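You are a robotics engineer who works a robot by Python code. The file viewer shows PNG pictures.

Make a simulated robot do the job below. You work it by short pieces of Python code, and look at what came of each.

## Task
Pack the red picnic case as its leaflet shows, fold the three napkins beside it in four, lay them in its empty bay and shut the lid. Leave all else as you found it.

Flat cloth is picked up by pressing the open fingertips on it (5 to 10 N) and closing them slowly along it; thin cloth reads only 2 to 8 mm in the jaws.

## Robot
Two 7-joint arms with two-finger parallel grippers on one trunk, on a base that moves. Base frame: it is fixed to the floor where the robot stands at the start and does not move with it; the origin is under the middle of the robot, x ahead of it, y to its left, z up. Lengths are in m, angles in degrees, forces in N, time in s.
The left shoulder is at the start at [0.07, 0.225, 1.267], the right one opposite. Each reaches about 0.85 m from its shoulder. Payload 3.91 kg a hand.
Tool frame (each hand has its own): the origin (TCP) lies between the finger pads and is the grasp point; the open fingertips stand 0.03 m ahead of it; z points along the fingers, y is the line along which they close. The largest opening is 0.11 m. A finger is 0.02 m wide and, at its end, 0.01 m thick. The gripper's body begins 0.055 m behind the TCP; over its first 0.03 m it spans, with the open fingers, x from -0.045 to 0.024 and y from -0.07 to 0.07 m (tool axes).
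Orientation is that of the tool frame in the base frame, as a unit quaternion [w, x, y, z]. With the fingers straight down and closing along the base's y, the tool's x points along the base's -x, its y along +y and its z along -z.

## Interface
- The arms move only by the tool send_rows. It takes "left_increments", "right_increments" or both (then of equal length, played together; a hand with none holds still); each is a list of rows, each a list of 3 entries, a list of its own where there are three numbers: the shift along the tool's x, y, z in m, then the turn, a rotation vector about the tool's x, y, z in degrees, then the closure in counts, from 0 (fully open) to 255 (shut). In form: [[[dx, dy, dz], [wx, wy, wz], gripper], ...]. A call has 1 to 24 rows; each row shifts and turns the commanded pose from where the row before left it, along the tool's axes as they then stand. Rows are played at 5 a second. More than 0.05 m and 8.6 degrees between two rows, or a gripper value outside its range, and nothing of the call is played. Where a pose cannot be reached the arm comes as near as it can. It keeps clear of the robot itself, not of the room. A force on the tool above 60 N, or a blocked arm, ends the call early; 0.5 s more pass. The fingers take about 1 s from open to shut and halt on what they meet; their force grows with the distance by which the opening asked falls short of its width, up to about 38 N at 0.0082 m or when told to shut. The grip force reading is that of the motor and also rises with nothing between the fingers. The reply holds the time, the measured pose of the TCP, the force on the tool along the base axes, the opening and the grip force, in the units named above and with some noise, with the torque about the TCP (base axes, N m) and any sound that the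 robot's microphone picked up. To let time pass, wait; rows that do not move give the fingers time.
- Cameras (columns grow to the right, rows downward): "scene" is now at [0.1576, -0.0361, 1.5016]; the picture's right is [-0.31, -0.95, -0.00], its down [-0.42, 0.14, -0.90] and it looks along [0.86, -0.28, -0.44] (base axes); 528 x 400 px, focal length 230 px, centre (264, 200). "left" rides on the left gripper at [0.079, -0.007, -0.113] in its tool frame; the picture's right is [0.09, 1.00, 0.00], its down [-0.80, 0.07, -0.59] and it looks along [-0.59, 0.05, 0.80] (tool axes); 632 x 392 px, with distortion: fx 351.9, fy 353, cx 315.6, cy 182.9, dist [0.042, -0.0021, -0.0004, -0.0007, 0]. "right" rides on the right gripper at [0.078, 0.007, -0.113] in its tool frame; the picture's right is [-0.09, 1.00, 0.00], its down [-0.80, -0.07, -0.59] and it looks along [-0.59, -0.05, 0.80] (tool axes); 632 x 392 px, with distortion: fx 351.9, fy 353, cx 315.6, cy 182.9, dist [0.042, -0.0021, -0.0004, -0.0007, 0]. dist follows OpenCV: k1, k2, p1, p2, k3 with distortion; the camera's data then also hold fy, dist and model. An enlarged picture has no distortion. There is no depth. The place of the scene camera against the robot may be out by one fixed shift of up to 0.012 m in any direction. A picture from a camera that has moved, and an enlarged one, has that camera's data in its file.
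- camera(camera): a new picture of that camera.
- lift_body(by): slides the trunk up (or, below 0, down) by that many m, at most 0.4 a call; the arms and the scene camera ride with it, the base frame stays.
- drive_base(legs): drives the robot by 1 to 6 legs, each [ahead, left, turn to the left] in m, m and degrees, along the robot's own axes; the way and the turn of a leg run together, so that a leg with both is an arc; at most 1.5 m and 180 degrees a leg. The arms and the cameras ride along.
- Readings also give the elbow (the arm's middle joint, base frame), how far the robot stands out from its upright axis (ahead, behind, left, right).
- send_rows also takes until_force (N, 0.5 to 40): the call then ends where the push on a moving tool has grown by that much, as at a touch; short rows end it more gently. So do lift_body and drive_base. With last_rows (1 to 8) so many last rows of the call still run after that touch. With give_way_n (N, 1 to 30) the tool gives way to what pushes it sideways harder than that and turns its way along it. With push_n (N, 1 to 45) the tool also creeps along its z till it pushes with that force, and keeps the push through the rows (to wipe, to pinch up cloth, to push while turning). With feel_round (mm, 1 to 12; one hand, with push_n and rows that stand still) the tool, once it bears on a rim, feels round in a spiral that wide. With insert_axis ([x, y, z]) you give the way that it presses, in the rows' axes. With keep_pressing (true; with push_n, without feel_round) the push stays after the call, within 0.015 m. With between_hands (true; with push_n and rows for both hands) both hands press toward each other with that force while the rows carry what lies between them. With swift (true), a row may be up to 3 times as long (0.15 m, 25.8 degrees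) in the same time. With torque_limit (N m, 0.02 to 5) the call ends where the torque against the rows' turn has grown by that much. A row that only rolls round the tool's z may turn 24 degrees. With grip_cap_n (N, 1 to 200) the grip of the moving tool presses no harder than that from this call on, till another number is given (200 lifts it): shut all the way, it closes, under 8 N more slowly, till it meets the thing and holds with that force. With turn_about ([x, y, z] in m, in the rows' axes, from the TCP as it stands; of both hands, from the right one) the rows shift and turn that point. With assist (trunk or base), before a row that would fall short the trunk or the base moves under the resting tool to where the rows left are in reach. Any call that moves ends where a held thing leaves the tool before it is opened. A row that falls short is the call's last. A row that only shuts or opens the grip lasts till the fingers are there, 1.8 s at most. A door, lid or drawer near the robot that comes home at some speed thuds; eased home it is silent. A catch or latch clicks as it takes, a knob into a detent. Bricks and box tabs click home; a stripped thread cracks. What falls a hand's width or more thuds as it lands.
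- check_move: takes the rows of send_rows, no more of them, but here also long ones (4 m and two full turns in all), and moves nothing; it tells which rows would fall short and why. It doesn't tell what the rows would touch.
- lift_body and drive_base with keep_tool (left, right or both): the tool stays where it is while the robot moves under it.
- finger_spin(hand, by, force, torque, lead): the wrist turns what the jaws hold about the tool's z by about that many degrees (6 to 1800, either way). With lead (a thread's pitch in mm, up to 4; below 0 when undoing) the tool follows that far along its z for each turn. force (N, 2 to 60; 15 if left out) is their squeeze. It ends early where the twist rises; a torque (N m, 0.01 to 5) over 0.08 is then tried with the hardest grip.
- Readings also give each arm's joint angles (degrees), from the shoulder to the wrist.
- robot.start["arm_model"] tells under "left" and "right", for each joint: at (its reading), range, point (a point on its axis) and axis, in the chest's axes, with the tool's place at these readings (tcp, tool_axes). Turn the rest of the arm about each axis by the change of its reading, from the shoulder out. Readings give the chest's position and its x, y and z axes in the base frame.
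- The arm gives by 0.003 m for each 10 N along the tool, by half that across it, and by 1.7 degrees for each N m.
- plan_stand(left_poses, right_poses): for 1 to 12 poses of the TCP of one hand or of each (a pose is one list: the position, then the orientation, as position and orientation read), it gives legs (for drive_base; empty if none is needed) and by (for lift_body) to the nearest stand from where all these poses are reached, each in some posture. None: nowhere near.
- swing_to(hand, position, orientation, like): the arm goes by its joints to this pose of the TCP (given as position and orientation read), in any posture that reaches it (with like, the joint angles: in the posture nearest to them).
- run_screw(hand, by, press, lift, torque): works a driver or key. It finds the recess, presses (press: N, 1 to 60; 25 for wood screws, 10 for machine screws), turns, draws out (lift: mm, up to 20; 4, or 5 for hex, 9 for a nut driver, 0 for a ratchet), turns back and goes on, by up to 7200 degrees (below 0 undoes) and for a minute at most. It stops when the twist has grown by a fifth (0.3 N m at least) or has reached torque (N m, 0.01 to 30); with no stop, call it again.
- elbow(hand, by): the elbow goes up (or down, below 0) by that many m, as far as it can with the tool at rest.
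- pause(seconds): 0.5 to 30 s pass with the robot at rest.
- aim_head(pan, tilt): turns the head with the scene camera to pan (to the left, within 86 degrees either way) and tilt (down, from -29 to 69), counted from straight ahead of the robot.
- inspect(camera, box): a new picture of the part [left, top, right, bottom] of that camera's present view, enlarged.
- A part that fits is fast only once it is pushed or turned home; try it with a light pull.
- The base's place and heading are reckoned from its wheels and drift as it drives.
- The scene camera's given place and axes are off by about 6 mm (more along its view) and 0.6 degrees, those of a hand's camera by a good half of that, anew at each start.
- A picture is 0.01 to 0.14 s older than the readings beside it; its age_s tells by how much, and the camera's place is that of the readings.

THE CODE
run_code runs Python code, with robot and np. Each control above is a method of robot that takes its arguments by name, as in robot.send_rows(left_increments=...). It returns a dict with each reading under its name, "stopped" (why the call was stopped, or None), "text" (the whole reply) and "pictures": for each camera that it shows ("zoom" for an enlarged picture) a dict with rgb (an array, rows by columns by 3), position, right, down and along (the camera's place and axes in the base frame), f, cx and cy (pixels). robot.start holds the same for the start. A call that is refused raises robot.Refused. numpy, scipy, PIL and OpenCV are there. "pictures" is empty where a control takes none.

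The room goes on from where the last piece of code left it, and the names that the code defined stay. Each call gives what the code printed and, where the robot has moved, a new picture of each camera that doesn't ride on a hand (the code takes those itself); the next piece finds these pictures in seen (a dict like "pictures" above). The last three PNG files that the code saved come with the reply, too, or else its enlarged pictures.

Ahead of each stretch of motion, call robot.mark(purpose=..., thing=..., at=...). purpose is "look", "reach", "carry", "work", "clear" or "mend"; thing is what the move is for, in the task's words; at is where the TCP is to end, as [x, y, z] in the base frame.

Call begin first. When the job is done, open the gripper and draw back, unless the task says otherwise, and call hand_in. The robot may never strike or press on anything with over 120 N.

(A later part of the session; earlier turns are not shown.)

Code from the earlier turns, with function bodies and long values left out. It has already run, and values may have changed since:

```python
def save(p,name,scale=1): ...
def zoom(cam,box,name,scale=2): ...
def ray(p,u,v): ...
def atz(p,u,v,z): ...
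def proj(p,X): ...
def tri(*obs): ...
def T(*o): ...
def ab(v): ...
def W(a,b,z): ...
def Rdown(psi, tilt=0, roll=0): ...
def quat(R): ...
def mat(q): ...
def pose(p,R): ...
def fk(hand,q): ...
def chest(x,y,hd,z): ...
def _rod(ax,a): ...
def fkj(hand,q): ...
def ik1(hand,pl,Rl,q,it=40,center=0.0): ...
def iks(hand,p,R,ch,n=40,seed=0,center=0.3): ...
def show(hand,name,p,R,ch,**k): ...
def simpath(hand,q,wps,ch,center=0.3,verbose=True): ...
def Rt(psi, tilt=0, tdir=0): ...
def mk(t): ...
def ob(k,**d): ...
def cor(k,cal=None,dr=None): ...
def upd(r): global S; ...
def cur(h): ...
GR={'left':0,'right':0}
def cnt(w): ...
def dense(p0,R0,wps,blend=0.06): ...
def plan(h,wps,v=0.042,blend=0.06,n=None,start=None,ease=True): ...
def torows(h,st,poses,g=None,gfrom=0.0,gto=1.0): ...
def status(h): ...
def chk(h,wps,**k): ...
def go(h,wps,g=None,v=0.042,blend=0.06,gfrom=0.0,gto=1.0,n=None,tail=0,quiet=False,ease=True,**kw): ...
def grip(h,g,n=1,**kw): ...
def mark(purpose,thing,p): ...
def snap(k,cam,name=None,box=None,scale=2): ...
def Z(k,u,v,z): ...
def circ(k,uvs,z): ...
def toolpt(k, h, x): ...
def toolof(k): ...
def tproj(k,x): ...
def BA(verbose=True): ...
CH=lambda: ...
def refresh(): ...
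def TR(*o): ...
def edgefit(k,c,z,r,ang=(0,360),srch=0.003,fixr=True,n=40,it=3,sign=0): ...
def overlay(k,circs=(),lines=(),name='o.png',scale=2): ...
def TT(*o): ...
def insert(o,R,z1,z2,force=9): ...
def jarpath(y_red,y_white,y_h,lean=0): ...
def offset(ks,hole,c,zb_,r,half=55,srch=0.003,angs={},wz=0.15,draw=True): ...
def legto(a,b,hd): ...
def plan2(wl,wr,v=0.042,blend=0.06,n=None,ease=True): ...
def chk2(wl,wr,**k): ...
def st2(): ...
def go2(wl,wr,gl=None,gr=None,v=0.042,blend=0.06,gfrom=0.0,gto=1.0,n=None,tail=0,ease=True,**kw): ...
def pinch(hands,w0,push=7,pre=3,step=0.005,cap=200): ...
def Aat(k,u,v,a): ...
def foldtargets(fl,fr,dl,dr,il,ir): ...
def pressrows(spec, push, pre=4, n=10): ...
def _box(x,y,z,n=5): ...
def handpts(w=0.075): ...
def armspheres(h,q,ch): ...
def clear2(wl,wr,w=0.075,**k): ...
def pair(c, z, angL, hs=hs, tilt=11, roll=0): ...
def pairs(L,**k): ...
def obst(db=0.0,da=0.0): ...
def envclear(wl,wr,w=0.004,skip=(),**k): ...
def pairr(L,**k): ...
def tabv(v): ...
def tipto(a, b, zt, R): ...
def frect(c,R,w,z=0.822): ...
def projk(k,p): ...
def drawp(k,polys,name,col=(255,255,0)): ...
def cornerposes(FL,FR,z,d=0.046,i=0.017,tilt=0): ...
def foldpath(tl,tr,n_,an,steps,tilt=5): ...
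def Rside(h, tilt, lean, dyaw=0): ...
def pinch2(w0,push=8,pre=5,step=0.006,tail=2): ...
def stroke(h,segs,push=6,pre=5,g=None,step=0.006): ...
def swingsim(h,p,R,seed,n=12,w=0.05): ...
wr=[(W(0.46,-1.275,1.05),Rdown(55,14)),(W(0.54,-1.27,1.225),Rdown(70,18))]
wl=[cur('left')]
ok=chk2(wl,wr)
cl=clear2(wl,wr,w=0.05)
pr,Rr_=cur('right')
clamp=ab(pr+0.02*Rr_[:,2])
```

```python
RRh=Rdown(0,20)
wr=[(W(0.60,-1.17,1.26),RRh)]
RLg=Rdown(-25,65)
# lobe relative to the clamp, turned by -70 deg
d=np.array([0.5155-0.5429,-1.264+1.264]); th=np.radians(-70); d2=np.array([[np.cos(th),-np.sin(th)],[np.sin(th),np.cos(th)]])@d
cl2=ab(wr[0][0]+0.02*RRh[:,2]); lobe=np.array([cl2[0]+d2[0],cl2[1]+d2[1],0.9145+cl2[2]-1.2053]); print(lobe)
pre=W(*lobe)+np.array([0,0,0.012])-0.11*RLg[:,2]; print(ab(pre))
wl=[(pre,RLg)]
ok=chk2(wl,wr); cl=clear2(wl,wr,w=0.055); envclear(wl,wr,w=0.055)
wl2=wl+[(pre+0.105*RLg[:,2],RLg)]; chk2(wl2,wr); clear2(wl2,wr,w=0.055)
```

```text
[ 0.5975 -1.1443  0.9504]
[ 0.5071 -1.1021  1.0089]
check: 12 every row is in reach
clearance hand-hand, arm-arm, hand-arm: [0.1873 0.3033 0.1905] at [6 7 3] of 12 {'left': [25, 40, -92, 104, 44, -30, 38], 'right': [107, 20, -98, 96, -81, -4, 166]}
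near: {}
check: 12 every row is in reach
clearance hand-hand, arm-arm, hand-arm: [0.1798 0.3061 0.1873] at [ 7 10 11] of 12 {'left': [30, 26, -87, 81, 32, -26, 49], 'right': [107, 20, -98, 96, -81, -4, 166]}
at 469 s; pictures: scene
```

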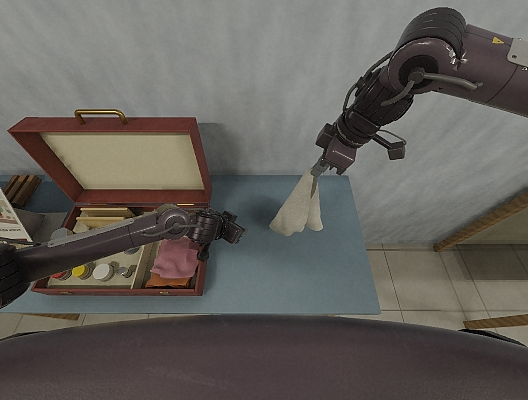

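```python
st2()
print(GR)
print(wl); print(wr)
```

```text
l t 469.3 pos [ 0.5228 -1.0465  0.9514] F [2.6, 0.3, 0.9] w 0.0505 gf 0.0 q [37, 45, -79, 101, -27, -38, 75]
r t 469.3 pos [ 0.5408 -1.2698  1.2243] F [0.8, -0.5, 0.5] w 0.0016 gf 23.8 q [99, 51, -94, 112, -73, 9, 83]
{'left': 139, 'right': 255}
[(array([ 0.8801, -0.835 ,  1.0089]), array([[-0.422 ,  0.0558,  0.9049],
       [ 0.0236,  0.9984, -0.0506],
       [-0.9063,  0.    , -0.4226]]))]
[(array([ 0.9916, -0.8635,  1.26  ]), array([[-0.8725, -0.3714,  0.3176],
       [-0.349 ,  0.9285,  0.127 ],
       [-0.342 ,  0.    , -0.9397]]))]
at 469 s; pictures: none, as the robot has not moved
```

```python
k=snap('w0s','scene','w0s.png')
k=snap('w0l','left','w0l.png')
k=snap('w0z','scene','w0z.png',box=[220,130,400,330])
print(lobe, pre)
```

```text
[ 0.5975 -1.1443  0.9504] [ 0.8801 -0.835   1.0089]
at 469 s; pictures: w0s.png, w0l.png, w0z.png
```

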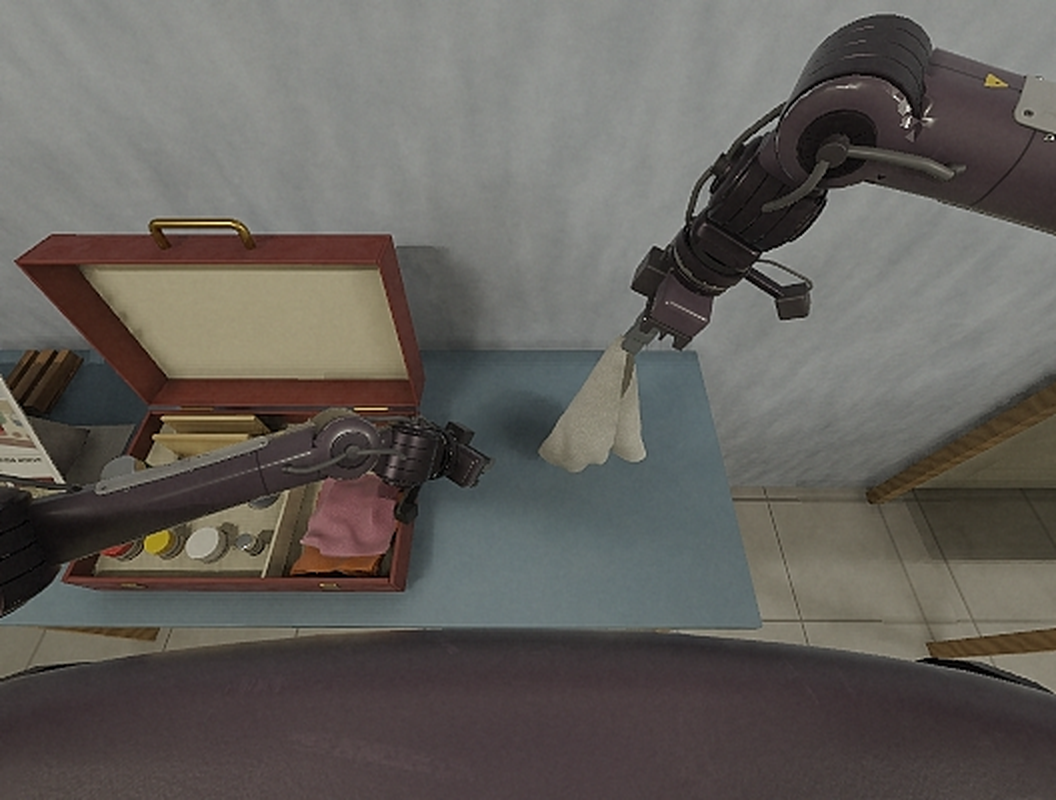

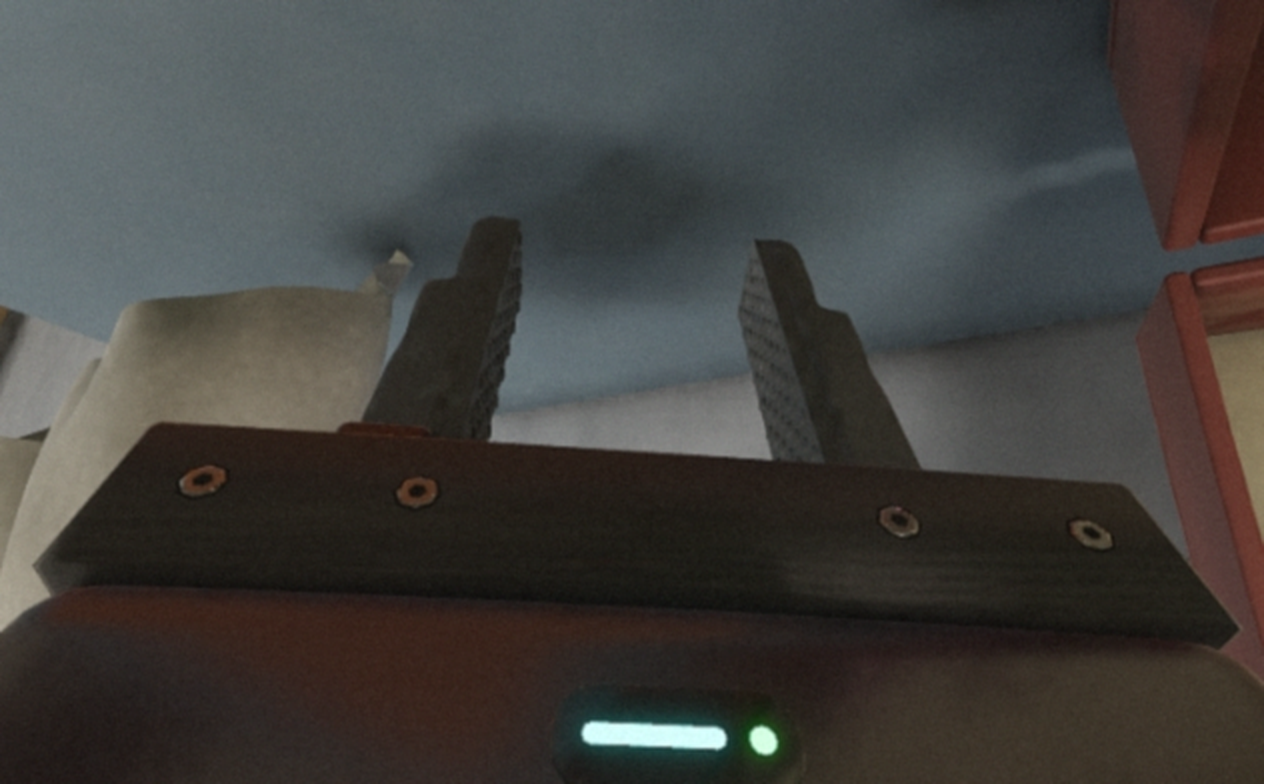

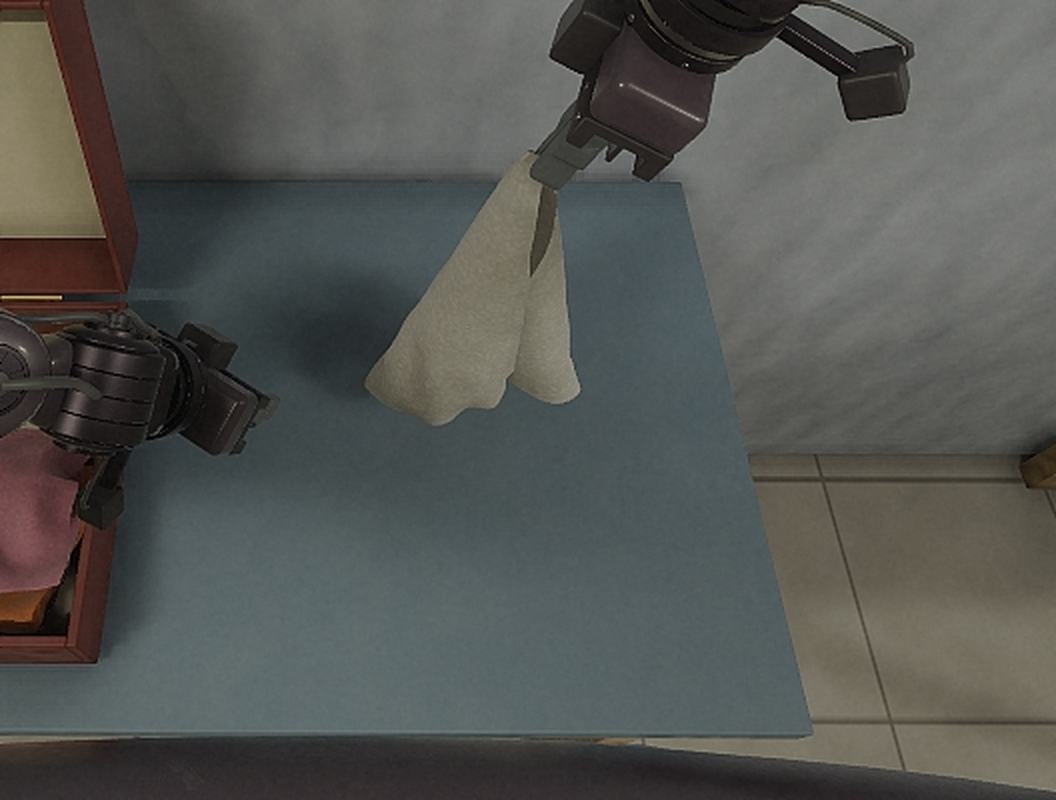

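```python
import math
def plan_lobe(yawR, pr, yawL, tiltL=65, back=0.105):
    off=np.array([0.5155-0.541,-1.265+1.270])
    th=math.radians(yawR-70)
    o2=np.array([math.cos(th)*off[0]-math.sin(th)*off[1], math.sin(th)*off[0]+math.cos(th)*off[1]])
    lobe=np.array([pr[0]+o2[0],pr[1]+o2[1],pr[2]-0.31])
    RL=Rdown(yawL,tiltL); RR=Rdown(yawR,20)
    pre=W(*lobe)-RL[:,2]*back+np.array([0,0,0.014])
    return [(pre,RL)],[(W(*pr),RR)],lobe
for yawR,pr,yawL in [(10,(0.60,-1.17,1.26),-17),(12,(0.60,-1.15,1.26),-15),(5,(0.60,-1.17,1.26),-22)]:
    wl,wr,lobe=plan_lobe(yawR,pr,yawL)
    print(yawR,pr,yawL,lobe,ab(wl[0][0]))
    print(chk2(wl,wr))
    print(clear2(wl,wr), envclear(wl,wr))
```

```text
10 (0.6, -1.17, 1.26) -17 [ 0.5916 -1.1454  0.95  ] [ 0.5006 -1.1176  1.0084]
check: 10 every row is in reach
True
clearance hand-hand, arm-arm, hand-arm: [0.1766 0.3029 0.1763] at [5 5 2] of 10 {'left': [26, 31, -98, 101, 58, -38, 34], 'right': [106, 23, -96, 98, -79, -4, 154]}
near: {}
0.17626570272448439 0.0965
12 (0.6, -1.15, 1.26) -15 [ 0.5907 -1.1257  0.95  ] [ 0.4988 -1.1011  1.0084]
check: 10 every row is in reach
True
clearance hand-hand, arm-arm, hand-arm: [0.1757 0.3021 0.175 ] at [5 5 2] of 10 {'left': [25, 33, -98, 102, 60, -37, 34], 'right': [105, 20, -96, 96, -78, -4, 154]}
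near: {}
0.17504085695533916 0.095
5 (0.6, -1.17, 1.26) -22 [ 0.5938 -1.1448  0.95  ] [ 0.5055 -1.1091  1.0084]
check: 11 every row is in reach
True
clearance hand-hand, arm-arm, hand-arm: [0.1786 0.3034 0.1792] at [5 6 3] of 11 {'left': [25, 36, -94, 103, 49, -33, 37], 'right': [106, 22, -97, 97, -80, -4, 160]}
near: {}
0.1786097077857396 0.0937
at 469 s; pictures: scene
```

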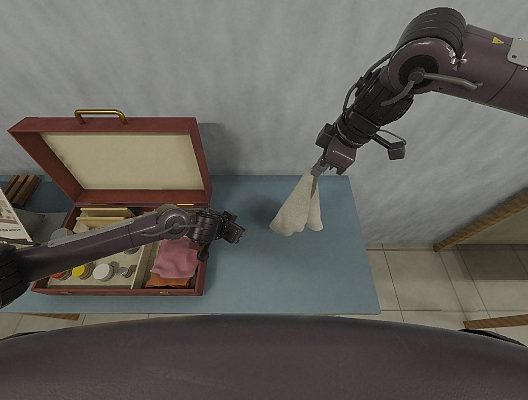

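```python
wl,wr,lobe=plan_lobe(8,(0.60,-1.17,1.26),-19)
mark('reach','white napkin (second corner)',wl[-1][0])
r=go2(wl,wr,gl=cnt(0.055),gr=255,n=13)
st2()
snap('w1s','scene','w1s.png',box=[200,130,380,330])
snap('w1l','left','w1l.png')
snap('w1r','right','w1r.png')
```

```text
l t 473.0 pos [ 0.5024 -1.1132  1.0079] F [3.3, 2.5, 0.9] w 0.0535 gf 0.0 q [27, 34, -98, 102, 56, -36, 36]
r t 473.0 pos [ 0.5999 -1.1704  1.2604] F [-0.5, 0.3, 0.5] w 0.0016 gf 23.4 q [112, 22, -104, 100, -74, 0, 160]
l t 473.0 pos [ 0.5024 -1.1132  1.0079] F [3.3, 2.5, 0.9] w 0.0535 gf 0.0 q [27, 34, -98, 102, 56, -36, 36]
r t 473.0 pos [ 0.5999 -1.1704  1.2604] F [-0.5, 0.3, 0.5] w 0.0016 gf 23.4 q [112, 22, -104, 100, -74, 0, 160]
at 474 s; pictures: scene, w1s.png, w1l.png, w1r.png
```

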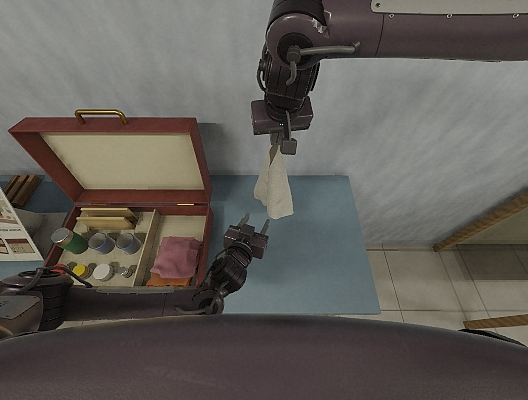

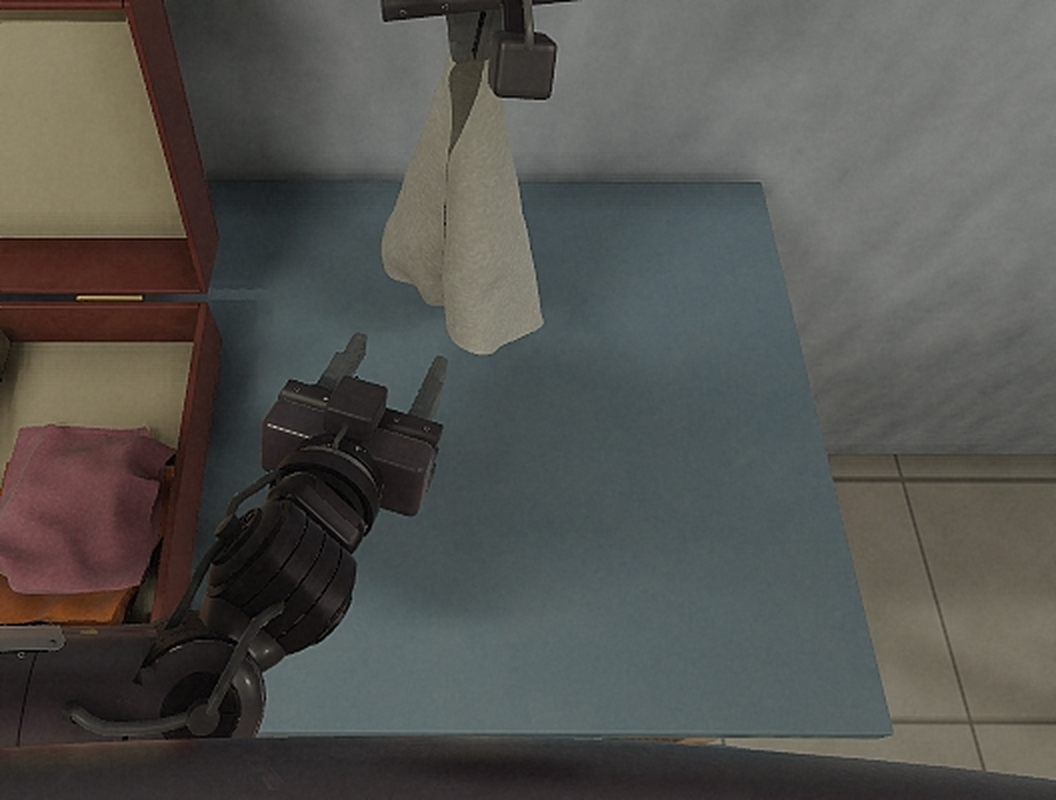

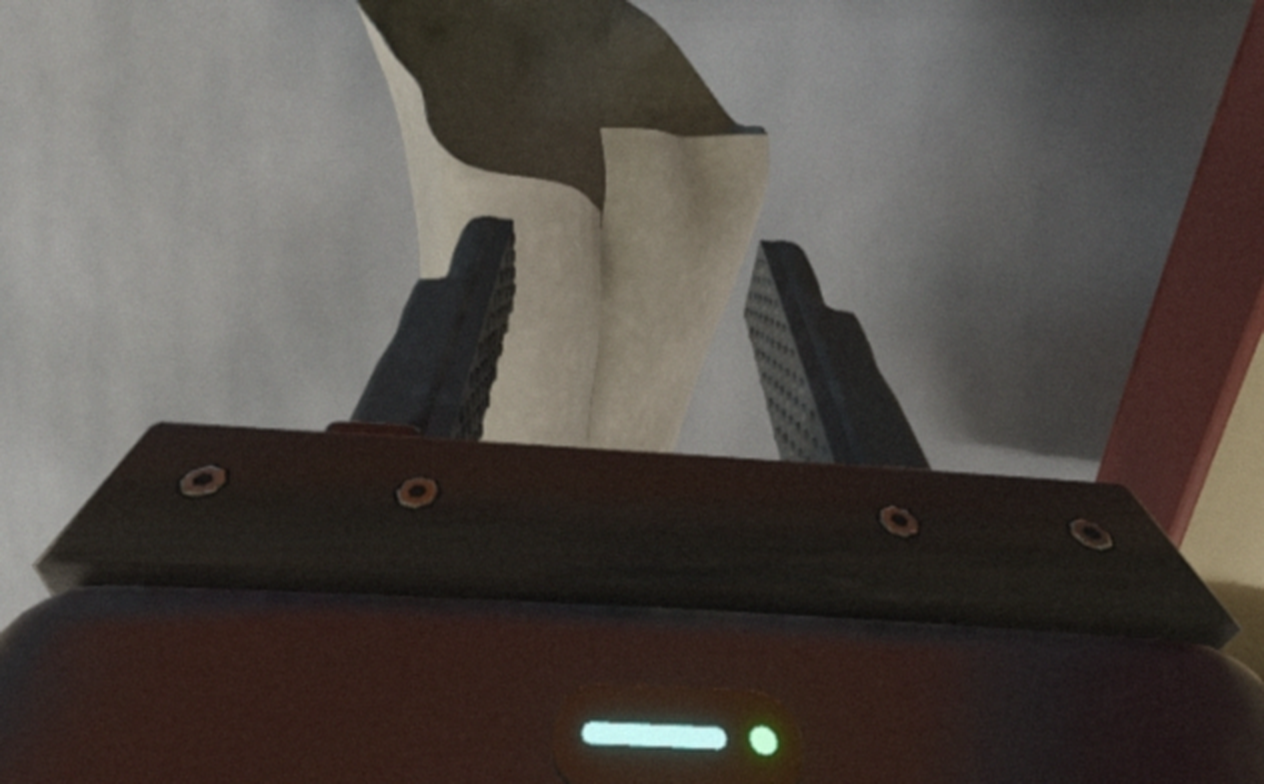

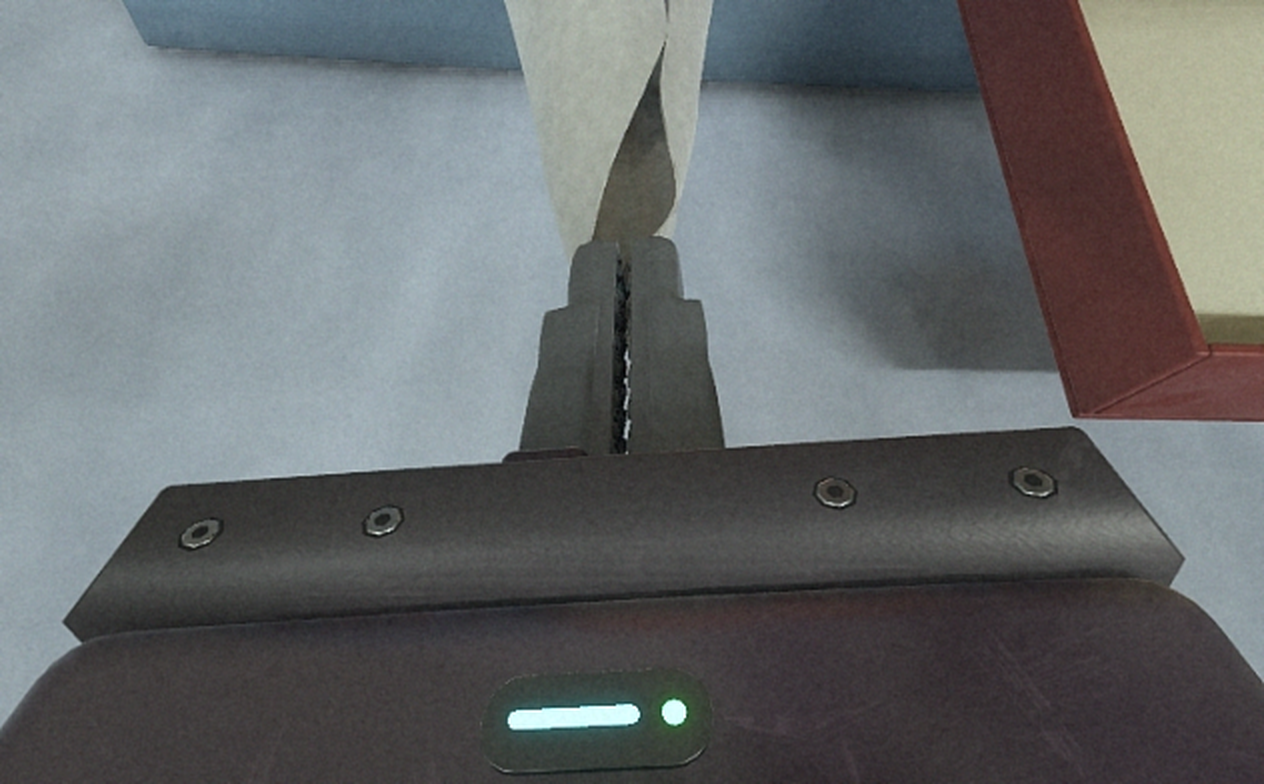

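```python
snap('w1lz','left','w1lz.png',box=[200,0,420,137])
snap('w1sz','scene','w1sz.png',box=[240,170,305,228])
```

```text
at 474 s; pictures: w1lz.png, w1sz.png
```

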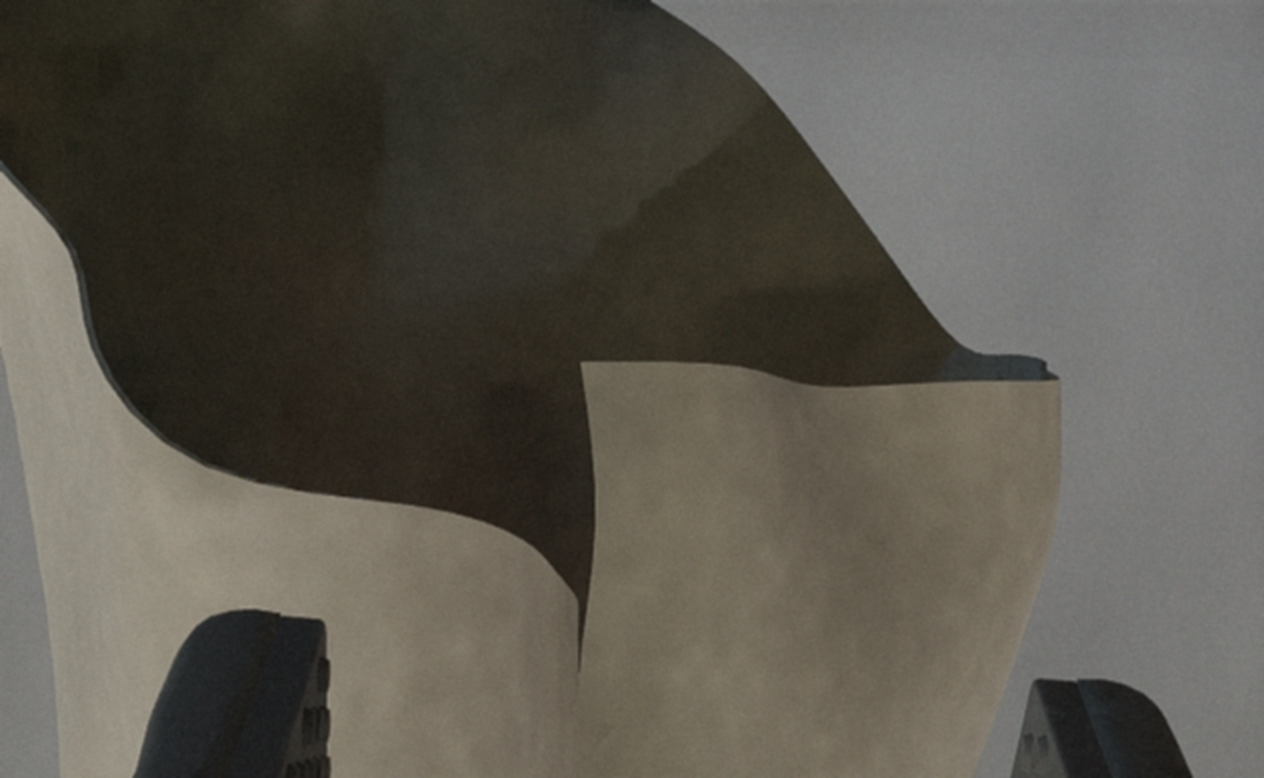

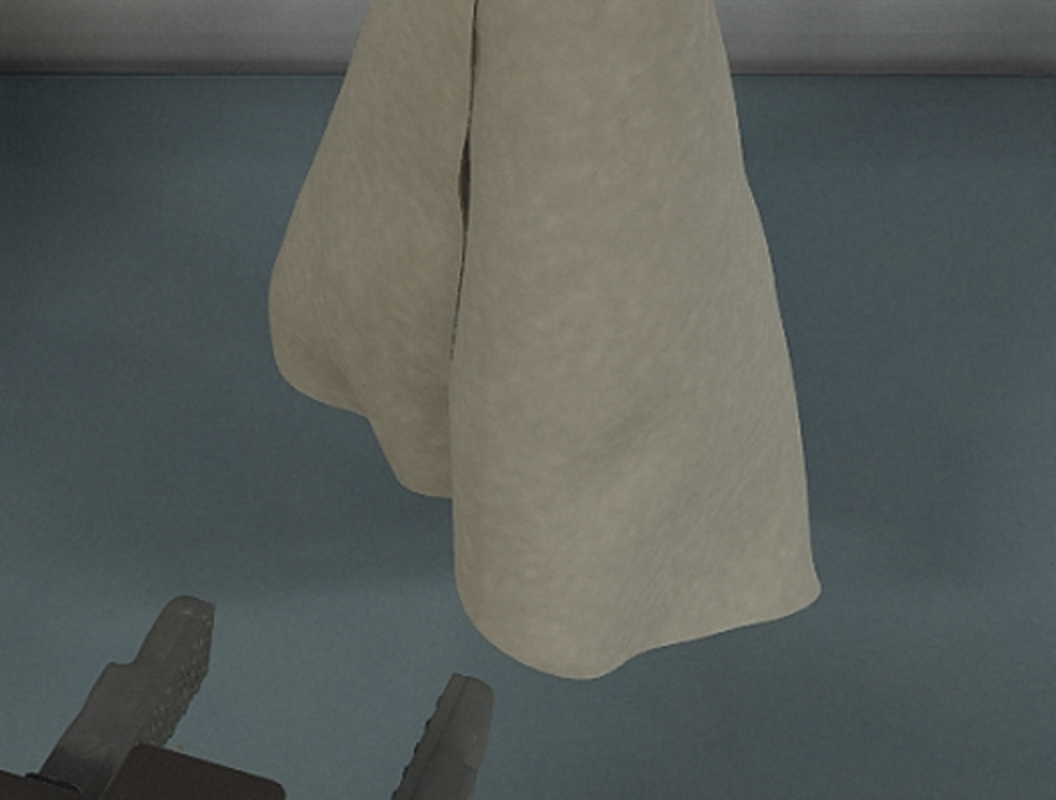

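```python
print(TR(('w1lz',1060,380),('w1sz',282,372)))
print(TR(('w1lz',800,385),('w1sz',370,415)))
print(TR(('w1lz',740,366),('w1sz',400,483)))
print(TR(('w1lz',660,361),('w1sz',450,497)))
print('right flap', TR(('w1lz',200,462),('w1sz',585,678)), TR(('w1lz',480,520),('w1sz',470,620)), TR(('w1lz',0,165),('w1sz',820,590)))
for z in [0.92,0.93,0.94,0.95,0.96,0.97]:
    print(z, Z('w1lz',581,362,z), Z('w1lz',700,363,z))
for a in [0.58,0.60,0.62,0.64,0.66,0.68]:
    print(a, Aat('w1lz',581,362,a), Aat('w1lz',700,363,a), Aat('w1sz',450,497,a))
```

```text
(array([ 0.6349, -1.1094,  0.9502]), [0.0014, 0.0014])
(array([ 0.6177, -1.1345,  0.9552]), [0.0019, 0.0019])
(array([ 0.5988, -1.1394,  0.9555]), [0.0004, 0.0004])
(array([ 0.5954, -1.1496,  0.9554]), [0.0024, 0.0024])
right flap (array([ 0.5387, -1.1768,  0.9728]), [0.0051, 0.0051]) (array([ 0.5509, -1.1524,  0.9759]), [0.0031, 0.0031]) (array([ 0.5841, -1.2349,  0.9369]), [0.0098, 0.0098])
0.92 [ 0.8764 -1.2551  0.92  ] [ 0.8668 -1.2213  0.92  ]
0.93 [ 0.7993 -1.228   0.93  ] [ 0.7912 -1.1993  0.93  ]
0.94 [ 0.7222 -1.2009  0.94  ] [ 0.7156 -1.1774  0.94  ]
0.95 [ 0.6452 -1.1738  0.95  ] [ 0.64   -1.1555  0.95  ]
0.96 [ 0.5681 -1.1467  0.96  ] [ 0.5644 -1.1335  0.96  ]
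0.97 [ 0.491  -1.1196  0.97  ] [ 0.4887 -1.1116  0.97  ]
0.58 [ 0.58   -1.1508  0.9585] [ 0.58   -1.1381  0.9579] [ 0.58   -1.1513  0.9799]
0.6 [ 0.6    -1.1579  0.9559] [ 0.6    -1.1439  0.9553] [ 0.6    -1.1521  0.946 ]
0.62 [ 0.62   -1.1649  0.9533] [ 0.62   -1.1497  0.9526] [ 0.62   -1.1529  0.9122]
0.64 [ 0.64   -1.1719  0.9507] [ 0.64   -1.1555  0.95  ] [ 0.64   -1.1537  0.8783]
0.66 [ 0.66   -1.179   0.9481] [ 0.66   -1.1613  0.9474] [ 0.66   -1.1545  0.8444]
0.68 [ 0.68   -1.186   0.9455] [ 0.68   -1.1671  0.9447] [ 0.68   -1.1553  0.8106]
at 474 s; pictures: none, as the robot has not moved
```

```python
def lobepose(yaw,tilt,s,t,zc):
    R=Rdown(yaw,tilt)
    y=math.radians(yaw); d=np.array([math.cos(y),math.sin(y)]); l=np.array([-math.sin(y),math.cos(y)])
    p=np.array([0.596,-1.148])+s*d+t*l
    zt=zc-s/math.tan(math.radians(tilt))
    tip=W(p[0],p[1],zt)
    return (tip-0.03*R[:,2],R)
for yaw,tilt in [(-17,80),(-20,82),(-22,85)]:
    wl=[lobepose(yaw,tilt,-0.045,0.014,0.963),lobepose(yaw,tilt,-0.008,0.006,0.963)]
    wl2=wl+[lobepose(yaw,tilt,0.025,0.006,0.963)]
    print([ab(w[0]) for w in wl2])
    print(chk('left',wl2)); print(clear2(wl2,[cur('right')]), envclear(wl2,[cur('right')]))
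```

```text
[array([ 0.5288, -1.1128,  0.9761]), array([ 0.5619, -1.1313,  0.9696]), array([ 0.5934, -1.1409,  0.9638])]
check: 5 every row is in reach
{'stopped': None, 'text': 'every row is in reach', 'every row is in reach': '', 'pictures': {}}
clearance hand-hand, arm-arm, hand-arm: [0.2037 0.3281 0.2311] at [0 0 4] of 5 {'left': [26, 16, -92, 66, 55, -16, 48], 'right': [111, 22, -104, 99, -74, 0, 159]}
near: {}
0.2036823627025366 0.0605
[array([ 0.5306, -1.1093,  0.9735]), array([ 0.5626, -1.1295,  0.9683]), array([ 0.5936, -1.1408,  0.9637])]
check: 6 every row is in reach
{'stopped': None, 'text': 'every row is in reach', 'every row is in reach': '', 'pictures': {}}
clearance hand-hand, arm-arm, hand-arm: [0.2026 0.326  0.2361] at [0 0 5] of 6 {'left': [26, 16, -93, 65, 55, -12, 49], 'right': [111, 22, -104, 99, -74, 0, 159]}
near: {}
0.20262106210387776 0.056
[array([ 0.5318, -1.107 ,  0.9696]), array([ 0.5631, -1.1282,  0.9663]), array([ 0.5937, -1.1406,  0.9634])]
check: 6 every row is in reach
{'stopped': None, 'text': 'every row is in reach', 'every row is in reach': '', 'pictures': {}}
clearance hand-hand, arm-arm, hand-arm: [0.2032 0.3273 0.2443] at [0 0 5] of 6 {'left': [26, 15, -93, 62, 56, -7, 50], 'right': [111, 22, -104, 99, -74, 0, 159]}
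near: {}
0.20324270808349706 0.0494
at 474 s; pictures: scene
```

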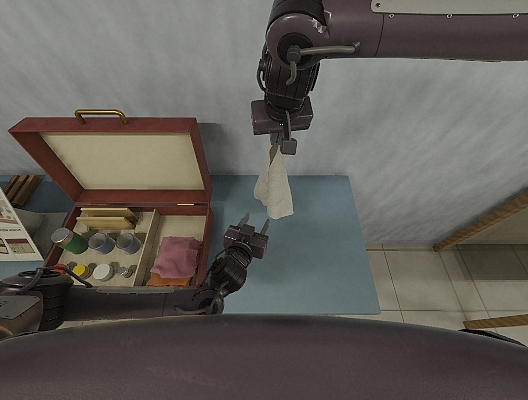

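```python
wl=[lobepose(-17,80,-0.05,0.014,0.961),lobepose(-17,80,-0.004,0.006,0.963)]
mark('reach','white napkin (second corner)',lobepose(-17,80,0.025,0.006,0.963)[0])
r=go('left',wl,g=cnt(0.042),gto=0.5,n=8,blend=0.02)
snap('w2s','scene','w2s.png',box=[240,170,305,228])
snap('w2l','left','w2l.png')
```

```text
left t 475.9 pos [ 0.5662 -1.1328  0.9689] F [1.6, 3.2, 2.0] w 0.0415 gf 0.1 q [25.6, 19.0, -96.9, 72.3, 60.9, -18.5, 45.3] E [ 0.269 -0.826  1.18 ] stop None
    ["left joints allow a turn about the tool's z of: [240.0, -180.0]"]
    err mm [ 0.5 -0.3 -0. ] deg 0.35
at 477 s; pictures: scene, w2s.png, w2l.png
```

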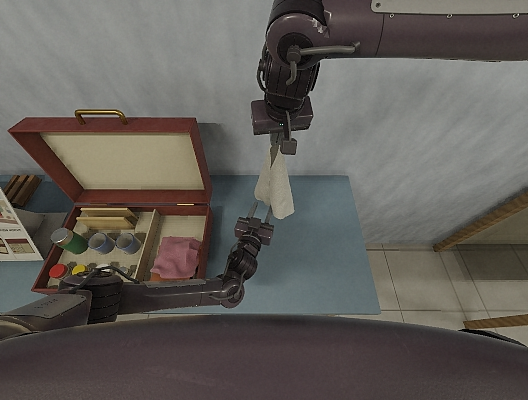

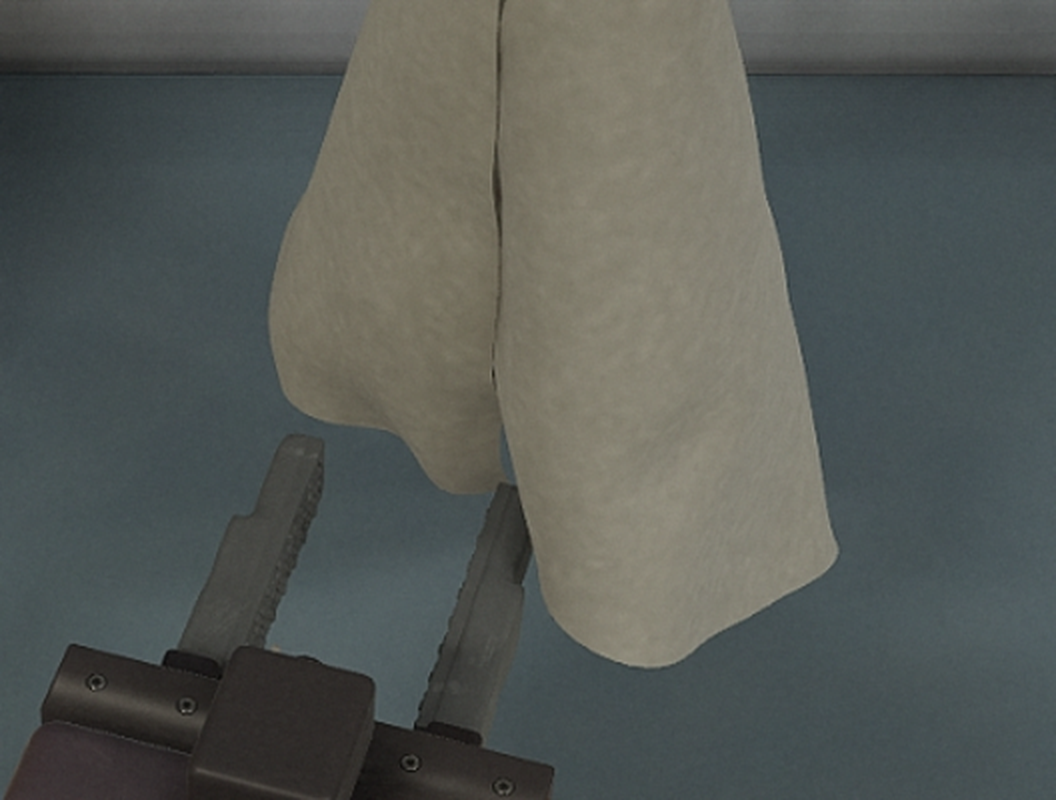

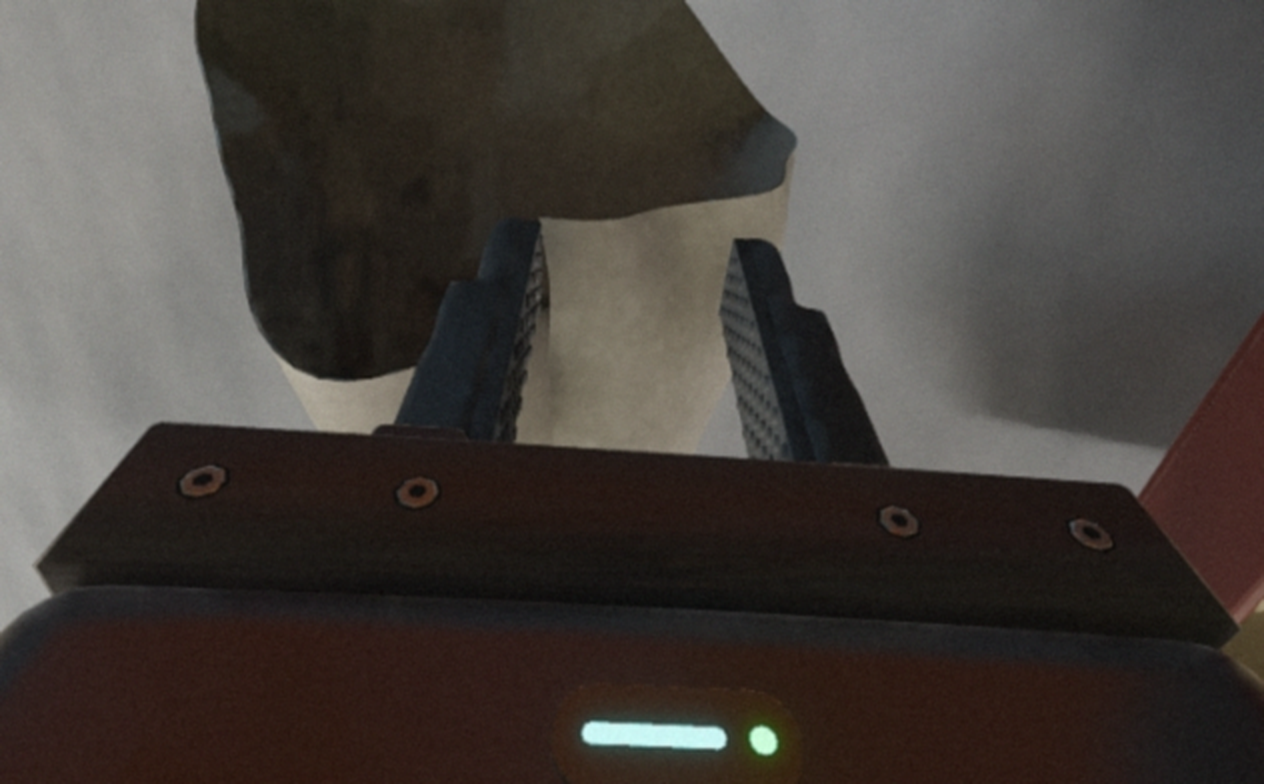

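```python
snap('w2lz','left','w2lz.png',box=[220,60,420,184])
snap('w2sz','scene','w2sz.png',box=[252,185,285,215])
print(TR(('w2l',780,186),('w2s',295,405)))
print(TR(('w2l',660,208),('w2s',395,435)))
print(TR(('w2l',600,219),('w2s',440,490)))
print(TR(('w2l',545,217),('w2s',497,487)))
```

```text
(array([ 0.6267, -1.1141,  0.9472]), [0.0, 0.0])
(array([ 0.613 , -1.1399,  0.9539]), [0.001, 0.001])
(array([ 0.5968, -1.1504,  0.9545]), [0.0007, 0.0007])
(array([ 0.5965, -1.1639,  0.956 ]), [0.0005, 0.0005])
at 478 s; pictures: w2lz.png, w2sz.png
```

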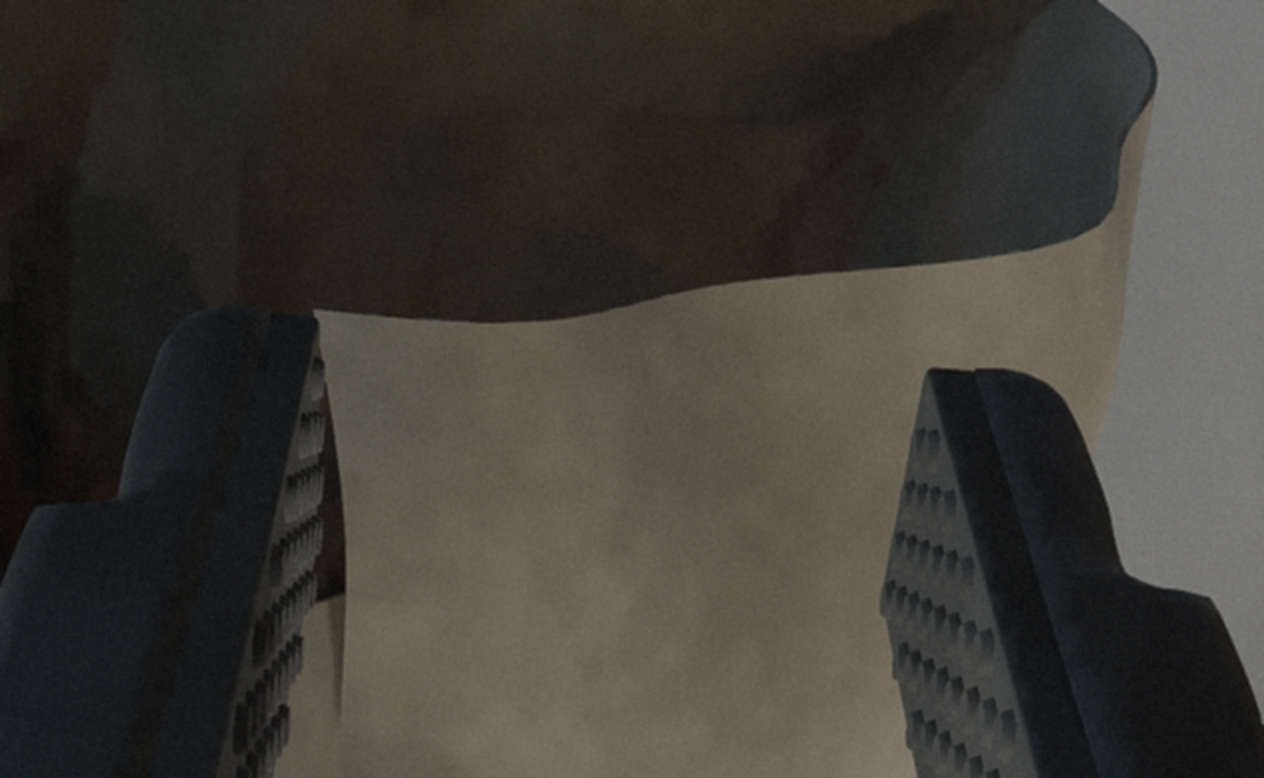

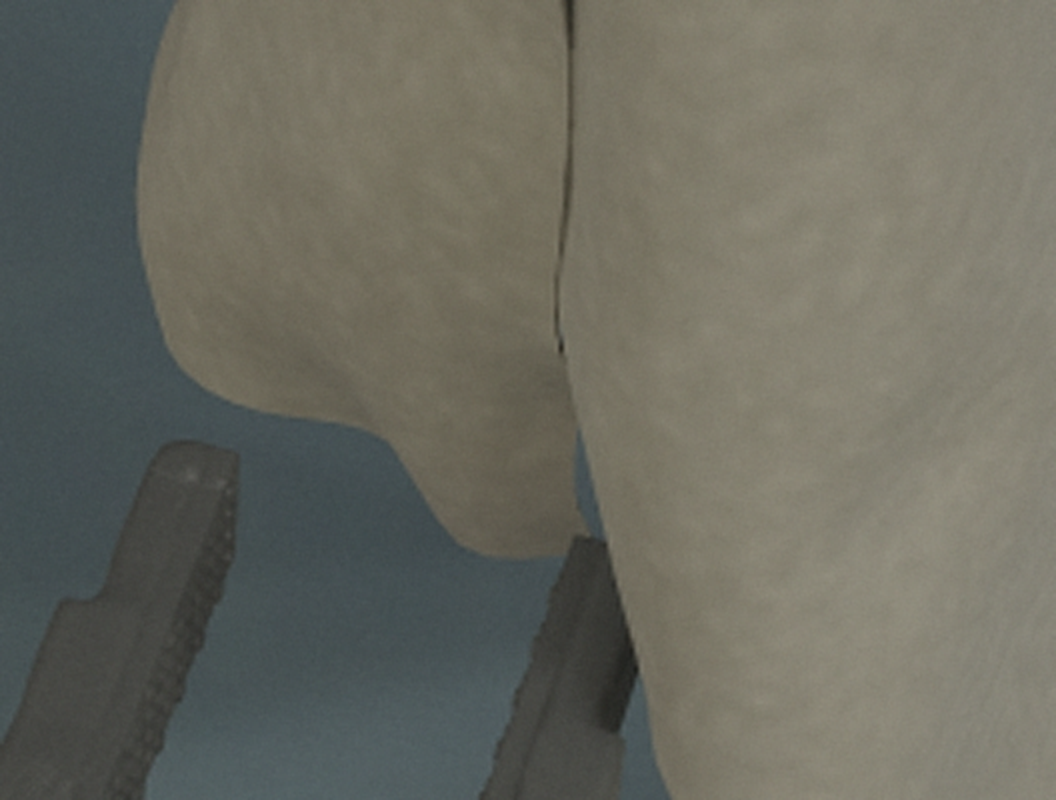

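```python
def tp(a,b,z,yaw,tilt):
    R=Rdown(yaw,tilt); return (W(a,b,z)-0.03*R[:,2],R)
wl=[tp(0.594,-1.152,0.9635,-14,80),tp(0.628,-1.158,0.9595,-8,80)]
print(chk('left',wl)['text'])
mark('reach','white napkin (second corner)',wl[-1][0])
r=go('left',wl,g=cnt(0.042),n=5,blend=0.006)
snap('w3l','left','w3l.png')
snap('w3s','scene','w3s.png',box=[240,170,305,228])
```

```text
check: 2 every row is in reach
every row is in reach
left t 478.9 pos [ 0.5977 -1.1541  0.9648] F [1.7, 3.0, 0.6] w 0.0415 gf 0.1 q [25.0, 7.6, -92.7, 59.0, 63.1, -22.8, 46.1] E [ 0.271 -0.886  1.171] stop None
    ["left joints allow a turn about the tool's z of: [260.0, -170.0]"]
    err mm [-1.1 -0.2  0.1] deg 0.18
at 480 s; pictures: scene, w3l.png, w3s.png
```

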